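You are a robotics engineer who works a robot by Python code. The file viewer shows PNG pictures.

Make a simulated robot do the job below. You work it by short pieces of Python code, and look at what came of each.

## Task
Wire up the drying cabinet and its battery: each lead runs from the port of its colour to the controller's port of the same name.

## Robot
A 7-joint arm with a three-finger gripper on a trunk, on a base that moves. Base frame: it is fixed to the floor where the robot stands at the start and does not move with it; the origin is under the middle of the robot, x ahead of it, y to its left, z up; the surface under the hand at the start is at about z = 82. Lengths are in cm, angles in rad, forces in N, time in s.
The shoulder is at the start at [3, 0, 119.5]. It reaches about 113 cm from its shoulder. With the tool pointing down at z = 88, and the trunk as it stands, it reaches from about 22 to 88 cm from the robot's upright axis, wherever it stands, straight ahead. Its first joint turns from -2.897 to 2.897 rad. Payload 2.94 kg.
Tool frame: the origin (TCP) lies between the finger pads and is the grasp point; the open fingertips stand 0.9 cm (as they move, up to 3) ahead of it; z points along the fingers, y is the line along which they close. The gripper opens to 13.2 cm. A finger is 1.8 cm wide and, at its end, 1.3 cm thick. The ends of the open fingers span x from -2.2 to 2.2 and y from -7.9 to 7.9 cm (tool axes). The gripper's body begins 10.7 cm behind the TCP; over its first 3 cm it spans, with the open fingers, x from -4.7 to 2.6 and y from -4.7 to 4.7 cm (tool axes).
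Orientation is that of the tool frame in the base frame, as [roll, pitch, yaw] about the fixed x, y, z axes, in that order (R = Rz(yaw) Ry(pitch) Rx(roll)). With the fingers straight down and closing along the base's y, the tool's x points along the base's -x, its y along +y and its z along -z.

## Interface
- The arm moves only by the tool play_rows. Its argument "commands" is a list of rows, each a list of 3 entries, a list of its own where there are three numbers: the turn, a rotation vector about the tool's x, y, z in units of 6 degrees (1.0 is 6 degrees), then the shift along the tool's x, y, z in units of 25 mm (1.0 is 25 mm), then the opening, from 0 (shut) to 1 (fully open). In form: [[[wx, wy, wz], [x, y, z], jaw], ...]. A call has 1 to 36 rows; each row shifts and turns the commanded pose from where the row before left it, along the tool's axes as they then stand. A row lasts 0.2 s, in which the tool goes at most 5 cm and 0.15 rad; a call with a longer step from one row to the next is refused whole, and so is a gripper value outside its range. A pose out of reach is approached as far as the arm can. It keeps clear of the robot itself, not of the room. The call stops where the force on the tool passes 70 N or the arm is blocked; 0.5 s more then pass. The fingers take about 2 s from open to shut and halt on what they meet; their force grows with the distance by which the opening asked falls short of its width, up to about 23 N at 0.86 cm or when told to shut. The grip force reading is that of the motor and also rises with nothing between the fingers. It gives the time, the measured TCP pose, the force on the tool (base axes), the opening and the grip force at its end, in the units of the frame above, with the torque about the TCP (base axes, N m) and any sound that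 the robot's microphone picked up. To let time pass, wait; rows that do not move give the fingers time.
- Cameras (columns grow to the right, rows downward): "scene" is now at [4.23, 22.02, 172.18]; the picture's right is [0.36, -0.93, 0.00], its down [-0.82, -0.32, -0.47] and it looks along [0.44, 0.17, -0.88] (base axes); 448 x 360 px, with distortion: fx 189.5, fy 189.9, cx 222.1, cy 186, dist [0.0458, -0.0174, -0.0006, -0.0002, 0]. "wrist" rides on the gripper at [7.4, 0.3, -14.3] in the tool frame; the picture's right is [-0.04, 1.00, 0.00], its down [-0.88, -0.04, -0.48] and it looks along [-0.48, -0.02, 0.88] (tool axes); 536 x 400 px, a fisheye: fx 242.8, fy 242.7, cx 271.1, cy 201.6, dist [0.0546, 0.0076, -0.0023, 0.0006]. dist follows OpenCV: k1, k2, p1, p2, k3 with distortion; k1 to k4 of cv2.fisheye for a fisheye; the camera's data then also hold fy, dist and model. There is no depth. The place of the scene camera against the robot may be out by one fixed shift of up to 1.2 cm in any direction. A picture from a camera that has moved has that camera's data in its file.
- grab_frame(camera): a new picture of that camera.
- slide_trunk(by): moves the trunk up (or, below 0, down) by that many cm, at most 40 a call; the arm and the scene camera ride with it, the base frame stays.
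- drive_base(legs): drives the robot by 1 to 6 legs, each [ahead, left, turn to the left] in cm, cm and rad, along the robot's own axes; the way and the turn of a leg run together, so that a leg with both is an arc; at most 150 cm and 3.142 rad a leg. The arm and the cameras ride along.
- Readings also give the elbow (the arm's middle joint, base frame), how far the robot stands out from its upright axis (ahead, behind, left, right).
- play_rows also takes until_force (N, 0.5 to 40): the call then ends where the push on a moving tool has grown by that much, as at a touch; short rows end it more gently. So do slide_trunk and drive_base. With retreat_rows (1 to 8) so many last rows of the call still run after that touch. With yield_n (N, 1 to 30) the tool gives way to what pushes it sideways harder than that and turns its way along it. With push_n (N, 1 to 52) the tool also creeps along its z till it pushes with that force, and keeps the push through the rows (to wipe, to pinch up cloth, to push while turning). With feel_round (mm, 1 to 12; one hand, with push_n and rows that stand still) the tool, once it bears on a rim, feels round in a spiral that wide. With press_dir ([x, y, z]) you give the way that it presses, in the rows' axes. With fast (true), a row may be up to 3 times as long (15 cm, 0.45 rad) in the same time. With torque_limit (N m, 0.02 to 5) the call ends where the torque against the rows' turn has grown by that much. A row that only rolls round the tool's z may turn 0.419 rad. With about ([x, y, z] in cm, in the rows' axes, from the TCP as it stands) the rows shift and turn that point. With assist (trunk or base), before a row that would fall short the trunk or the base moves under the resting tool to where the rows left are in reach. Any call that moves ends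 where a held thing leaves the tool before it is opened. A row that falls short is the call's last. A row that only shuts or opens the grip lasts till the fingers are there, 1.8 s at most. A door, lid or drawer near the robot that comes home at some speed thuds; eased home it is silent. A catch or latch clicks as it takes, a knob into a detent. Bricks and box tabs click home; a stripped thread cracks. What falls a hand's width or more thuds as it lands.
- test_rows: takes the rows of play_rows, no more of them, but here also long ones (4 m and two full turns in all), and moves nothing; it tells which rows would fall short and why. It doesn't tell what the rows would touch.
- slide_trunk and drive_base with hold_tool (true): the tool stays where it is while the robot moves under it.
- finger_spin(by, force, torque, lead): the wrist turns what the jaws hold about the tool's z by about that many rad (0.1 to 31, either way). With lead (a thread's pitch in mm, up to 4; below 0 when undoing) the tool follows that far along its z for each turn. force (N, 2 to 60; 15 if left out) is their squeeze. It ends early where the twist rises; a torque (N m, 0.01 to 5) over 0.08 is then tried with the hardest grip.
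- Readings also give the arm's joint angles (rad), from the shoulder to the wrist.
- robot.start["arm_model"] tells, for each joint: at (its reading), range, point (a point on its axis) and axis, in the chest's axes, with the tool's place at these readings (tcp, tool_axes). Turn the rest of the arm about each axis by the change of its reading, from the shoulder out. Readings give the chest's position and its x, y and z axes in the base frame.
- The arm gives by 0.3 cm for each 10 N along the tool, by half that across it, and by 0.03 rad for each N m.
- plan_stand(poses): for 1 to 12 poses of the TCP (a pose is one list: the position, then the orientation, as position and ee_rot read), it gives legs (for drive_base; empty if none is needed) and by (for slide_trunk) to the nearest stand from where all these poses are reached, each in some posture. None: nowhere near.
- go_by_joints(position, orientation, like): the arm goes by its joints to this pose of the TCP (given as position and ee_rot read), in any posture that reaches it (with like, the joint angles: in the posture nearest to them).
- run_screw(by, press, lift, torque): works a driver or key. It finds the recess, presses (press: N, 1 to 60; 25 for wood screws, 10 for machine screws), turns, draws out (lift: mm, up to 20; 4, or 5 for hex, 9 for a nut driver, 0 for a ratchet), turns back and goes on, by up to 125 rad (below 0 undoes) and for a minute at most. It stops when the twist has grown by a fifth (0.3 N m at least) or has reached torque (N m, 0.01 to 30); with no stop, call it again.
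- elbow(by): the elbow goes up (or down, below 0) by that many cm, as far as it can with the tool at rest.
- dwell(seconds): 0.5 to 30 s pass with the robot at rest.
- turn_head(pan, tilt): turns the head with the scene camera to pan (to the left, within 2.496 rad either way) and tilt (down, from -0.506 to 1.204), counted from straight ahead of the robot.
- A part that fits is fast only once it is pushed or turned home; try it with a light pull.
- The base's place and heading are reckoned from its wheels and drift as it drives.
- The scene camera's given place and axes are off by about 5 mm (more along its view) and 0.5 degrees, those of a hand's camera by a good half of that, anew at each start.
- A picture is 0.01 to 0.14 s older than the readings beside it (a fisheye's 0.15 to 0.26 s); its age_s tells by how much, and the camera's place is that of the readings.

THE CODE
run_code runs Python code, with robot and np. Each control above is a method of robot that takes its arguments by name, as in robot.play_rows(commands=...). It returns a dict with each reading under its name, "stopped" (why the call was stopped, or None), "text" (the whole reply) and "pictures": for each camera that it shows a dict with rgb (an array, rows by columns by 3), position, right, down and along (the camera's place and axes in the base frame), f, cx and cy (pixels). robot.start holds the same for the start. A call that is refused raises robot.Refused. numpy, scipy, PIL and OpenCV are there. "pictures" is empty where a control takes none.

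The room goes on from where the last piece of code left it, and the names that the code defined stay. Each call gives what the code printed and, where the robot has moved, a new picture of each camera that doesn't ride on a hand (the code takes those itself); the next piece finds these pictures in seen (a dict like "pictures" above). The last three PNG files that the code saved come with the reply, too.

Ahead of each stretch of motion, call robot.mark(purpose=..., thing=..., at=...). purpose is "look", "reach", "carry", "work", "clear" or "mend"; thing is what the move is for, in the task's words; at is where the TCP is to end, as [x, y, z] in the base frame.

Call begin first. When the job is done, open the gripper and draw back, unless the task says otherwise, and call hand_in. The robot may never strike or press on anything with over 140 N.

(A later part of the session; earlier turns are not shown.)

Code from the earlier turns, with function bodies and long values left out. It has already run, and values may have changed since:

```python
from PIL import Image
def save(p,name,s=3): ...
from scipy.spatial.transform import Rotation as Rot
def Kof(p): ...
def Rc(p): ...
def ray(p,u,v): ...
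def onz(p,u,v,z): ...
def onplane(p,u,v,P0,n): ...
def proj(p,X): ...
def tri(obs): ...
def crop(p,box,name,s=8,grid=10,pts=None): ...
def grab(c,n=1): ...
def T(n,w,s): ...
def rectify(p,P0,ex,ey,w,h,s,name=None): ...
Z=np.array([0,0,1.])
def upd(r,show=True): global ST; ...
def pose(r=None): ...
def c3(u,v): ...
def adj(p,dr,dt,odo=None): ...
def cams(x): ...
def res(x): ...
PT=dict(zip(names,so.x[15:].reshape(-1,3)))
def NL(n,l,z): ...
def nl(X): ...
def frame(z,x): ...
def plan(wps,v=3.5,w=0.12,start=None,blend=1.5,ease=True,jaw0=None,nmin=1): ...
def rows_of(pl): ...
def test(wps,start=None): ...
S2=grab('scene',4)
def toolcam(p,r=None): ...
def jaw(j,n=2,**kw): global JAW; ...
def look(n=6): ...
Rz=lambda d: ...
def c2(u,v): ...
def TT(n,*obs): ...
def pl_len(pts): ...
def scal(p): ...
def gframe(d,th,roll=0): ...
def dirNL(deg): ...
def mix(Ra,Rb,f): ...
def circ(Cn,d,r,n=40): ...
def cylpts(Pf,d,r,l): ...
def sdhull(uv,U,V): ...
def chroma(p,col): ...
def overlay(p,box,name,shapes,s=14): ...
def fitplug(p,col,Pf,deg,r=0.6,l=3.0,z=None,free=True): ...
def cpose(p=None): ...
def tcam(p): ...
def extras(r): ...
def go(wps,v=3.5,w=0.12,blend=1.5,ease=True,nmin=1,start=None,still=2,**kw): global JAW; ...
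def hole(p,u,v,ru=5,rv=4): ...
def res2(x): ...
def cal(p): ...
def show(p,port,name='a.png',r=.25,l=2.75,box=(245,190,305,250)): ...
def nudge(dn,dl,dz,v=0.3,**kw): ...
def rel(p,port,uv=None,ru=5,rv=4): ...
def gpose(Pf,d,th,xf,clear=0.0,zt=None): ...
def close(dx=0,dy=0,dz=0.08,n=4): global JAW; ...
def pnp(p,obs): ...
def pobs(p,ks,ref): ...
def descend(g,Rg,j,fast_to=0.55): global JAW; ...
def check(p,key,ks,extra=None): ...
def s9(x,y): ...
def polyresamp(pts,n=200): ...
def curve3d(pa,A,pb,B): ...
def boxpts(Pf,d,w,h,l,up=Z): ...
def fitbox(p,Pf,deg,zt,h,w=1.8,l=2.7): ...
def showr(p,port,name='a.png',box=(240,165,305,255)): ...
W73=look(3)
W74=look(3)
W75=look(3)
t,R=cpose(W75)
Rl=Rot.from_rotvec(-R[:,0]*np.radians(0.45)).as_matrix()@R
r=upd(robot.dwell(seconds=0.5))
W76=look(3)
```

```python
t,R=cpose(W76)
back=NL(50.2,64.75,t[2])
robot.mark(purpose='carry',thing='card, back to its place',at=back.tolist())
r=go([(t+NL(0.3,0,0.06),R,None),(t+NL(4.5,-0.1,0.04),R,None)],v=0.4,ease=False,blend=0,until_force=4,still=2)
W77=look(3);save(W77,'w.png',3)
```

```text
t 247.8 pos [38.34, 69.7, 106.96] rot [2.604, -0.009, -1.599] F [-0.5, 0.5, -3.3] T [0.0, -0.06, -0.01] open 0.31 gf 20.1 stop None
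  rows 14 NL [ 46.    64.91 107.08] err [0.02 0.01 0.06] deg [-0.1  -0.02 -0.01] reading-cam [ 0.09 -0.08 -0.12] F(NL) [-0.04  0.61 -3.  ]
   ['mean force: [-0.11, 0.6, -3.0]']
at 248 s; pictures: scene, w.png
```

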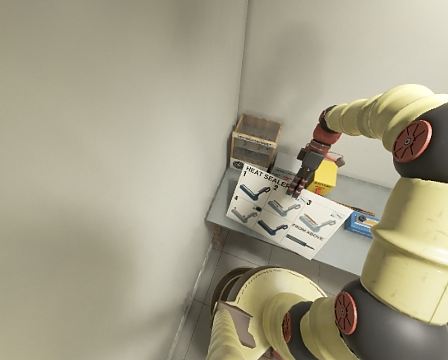

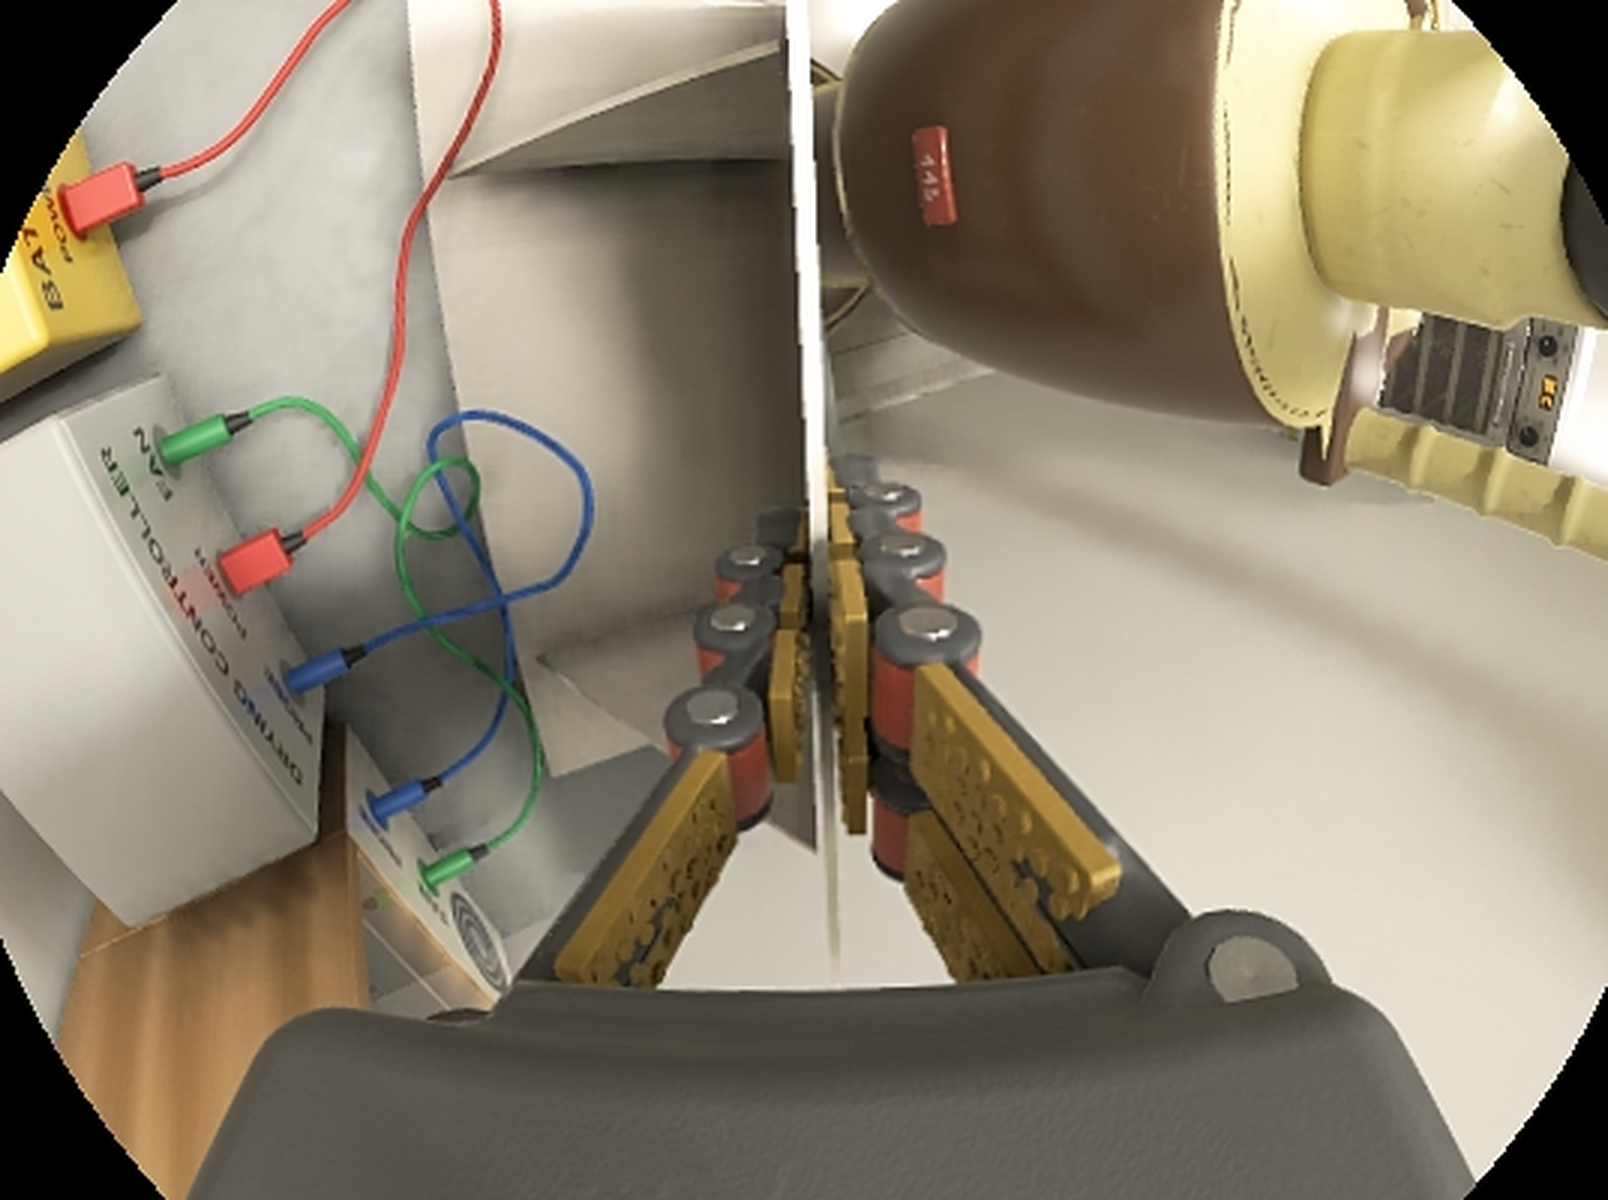

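```python
t,R=cpose(W77)
r=go([(t+NL(4.1,-0.1,-0.07),R,None)],v=0.4,ease=False,blend=0,until_force=4,still=2)
W78=look(3);save(W78,'w.png',3)
```

```text
t 250.9 pos [42.28, 70.15, 106.96] rot [2.604, -0.008, -1.597] F [-1.4, -0.4, -1.4] T [0.11, -0.02, 0.03] open 0.31 gf 20.6 stop stopped in row 13: the force on the tool changed by as much as was asked; the commanded pose now lies on the row's line, as far along as the tool got
  rows 13 NL [ 50.08  64.82 106.77] err [-0.02  0.01 -0.24] deg [-0.03  0.01  0.04] reading-cam [-0.02  0.    0.19] F(NL) [-0.89 -1.3   0.28]
   ['mean force: [-0.74, -1.39, 0.28]']
at 251 s; pictures: scene, w.png
```

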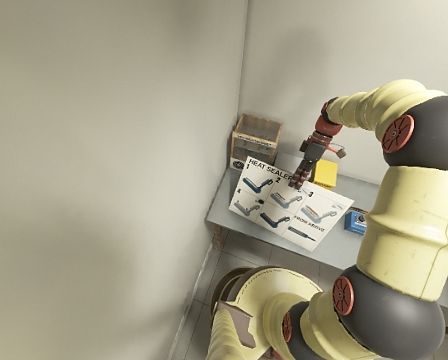

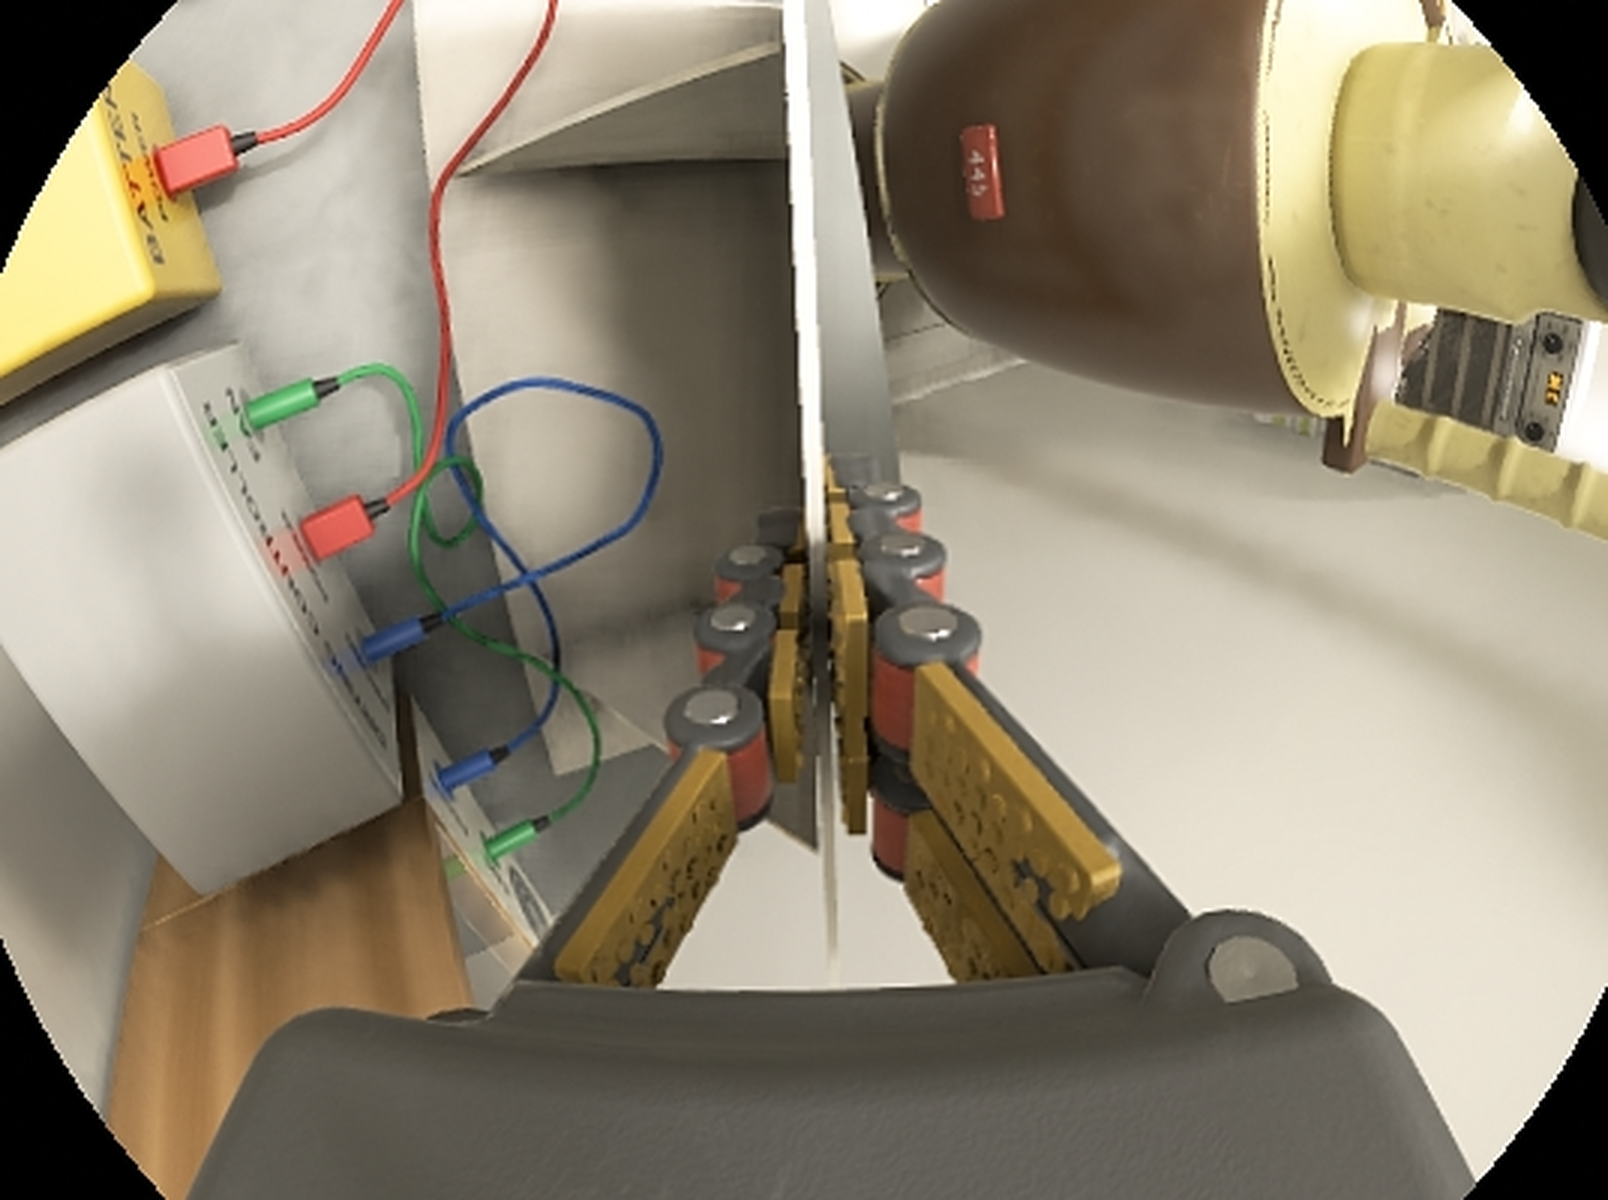

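```python
t,R=cpose(W78)
Re=Rot.from_rotvec(R[:,0]*np.radians(15)).as_matrix()@R
end=t-R[:,2]*9+NL(0,0,7)
robot.mark(purpose='clear',thing='card, back in its place',at=end.tolist())
r=jaw(0.2,1)
W79=look(4)
r=go([(t-R[:,2]*8,R,0.35),(end,Re,1.0)],v=2.2,w=0.08,blend=0.8,still=5)
W80=look(6);S80=scal(grab('scene',6));save(W79,'a.png',3);save(W80,'w.png',3)
a=np.hstack([S2['rgb'][100:300,200:448],S80['rgb'][100:300,200:448]]);Image.fromarray(a).resize((1736,700),Image.BICUBIC).save('s.png')
print('card corners then',proj(S80,[PT[k] for k in ('cardTL','cardTR','cardBL','cardBR')]))
```

```text
t 251.9 pos [42.27, 70.14, 106.98] rot [2.602, -0.008, -1.597] F [1.4, 0.1, -0.4] T [-0.01, -0.03, -0.02] open 2.63 gf 0.1 stop None
t 255.0 pos [46.94, 70.15, 121.66] rot [2.859, -0.012, -1.601] F [0.3, 0.5, -0.3] T [-0.02, -0.02, 0.01] open 13.2 gf 0.0 stop None
  rows 15 NL [ 54.67  64.17 121.61] err [ 0.02 -0.08  0.11] deg [ 0.04  0.43 -0.26] reading-cam [0.02 0.12 0.05] F(NL) [ 0.1  -0.2  -0.01]
   ['mean force: [0.12, -0.19, -0.01]']
card corners then [[250.24 151.38]
 [355.35 195.32]
 [230.95 204.58]
 [313.19 246.33]]
at 255 s; pictures: scene, a.png, w.png, s.png
```

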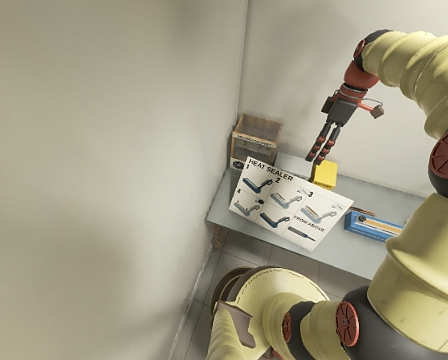

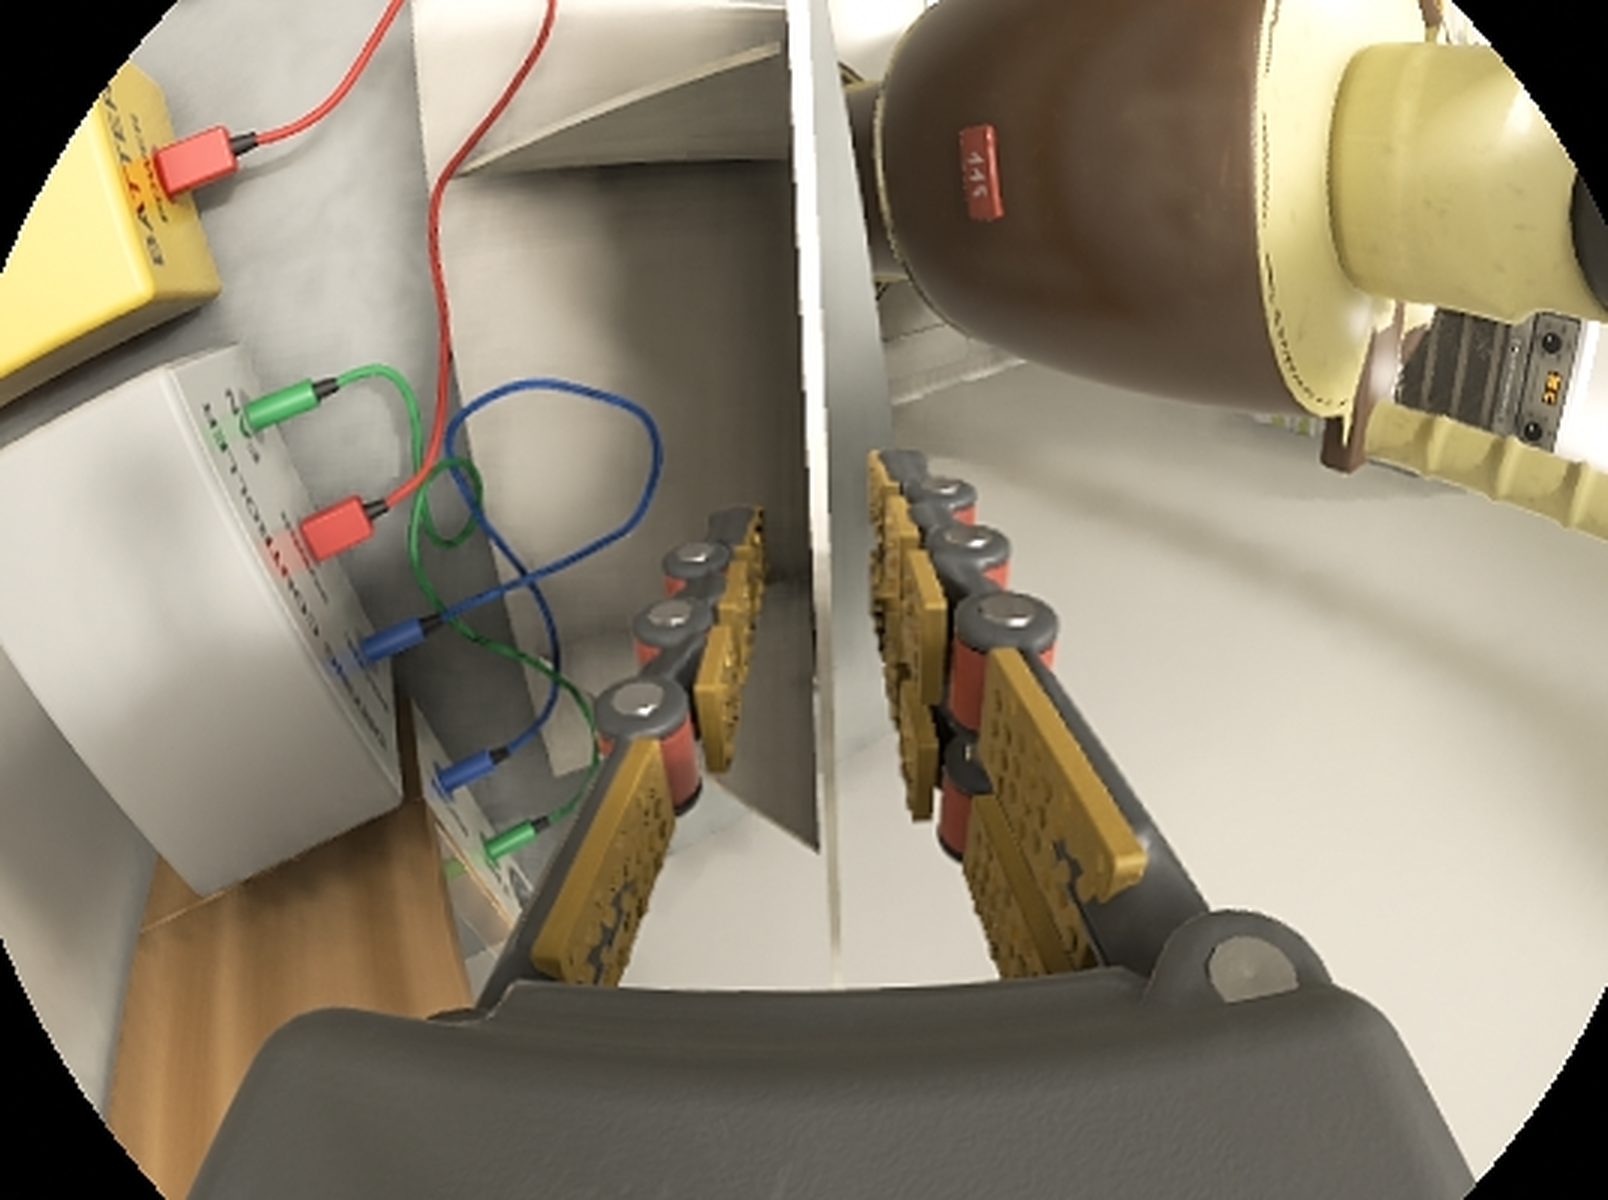

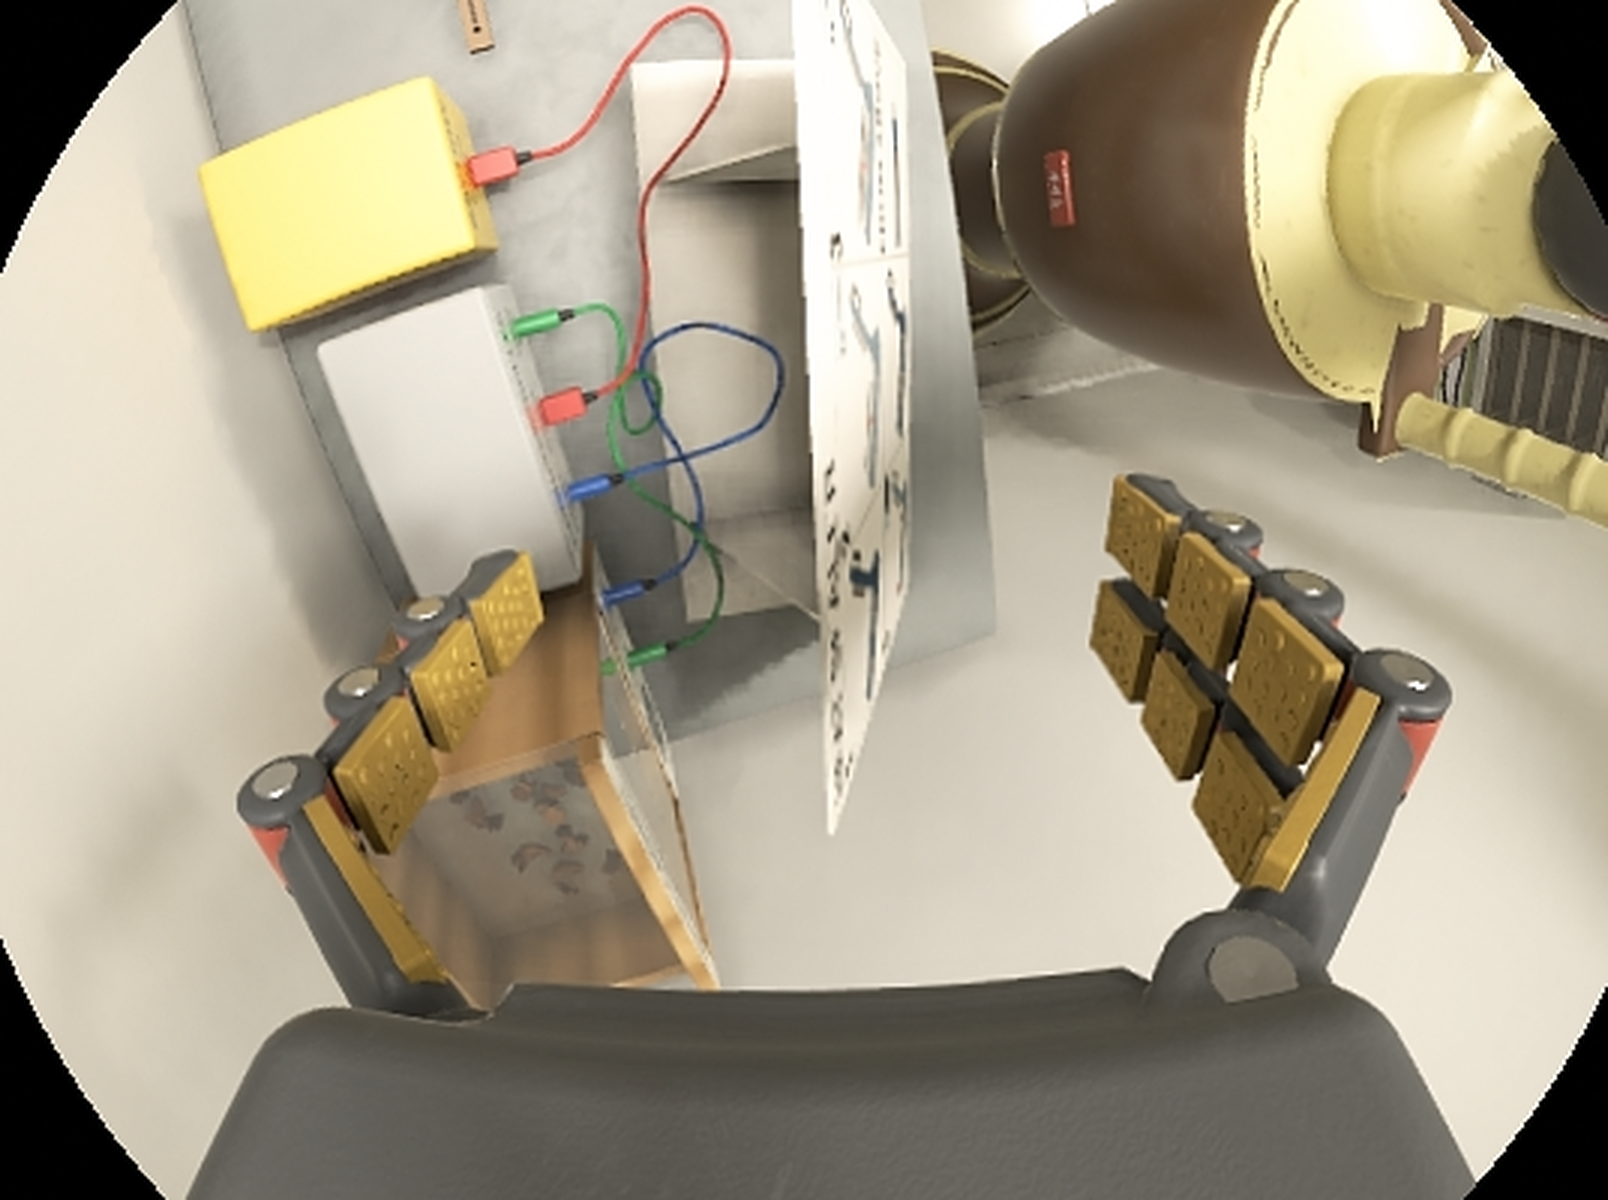

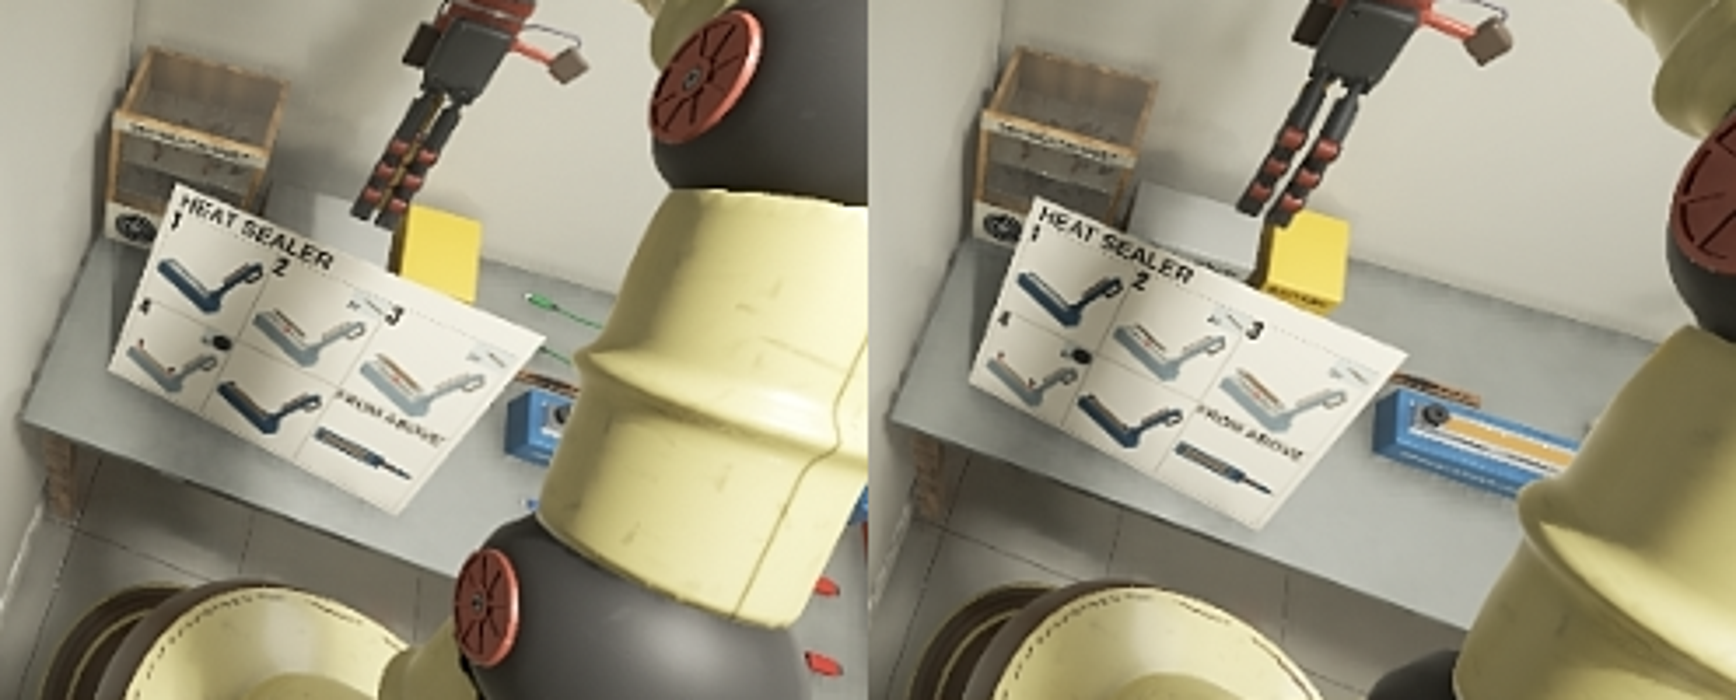

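Request:
hand_in()

```text
Handed in.
```

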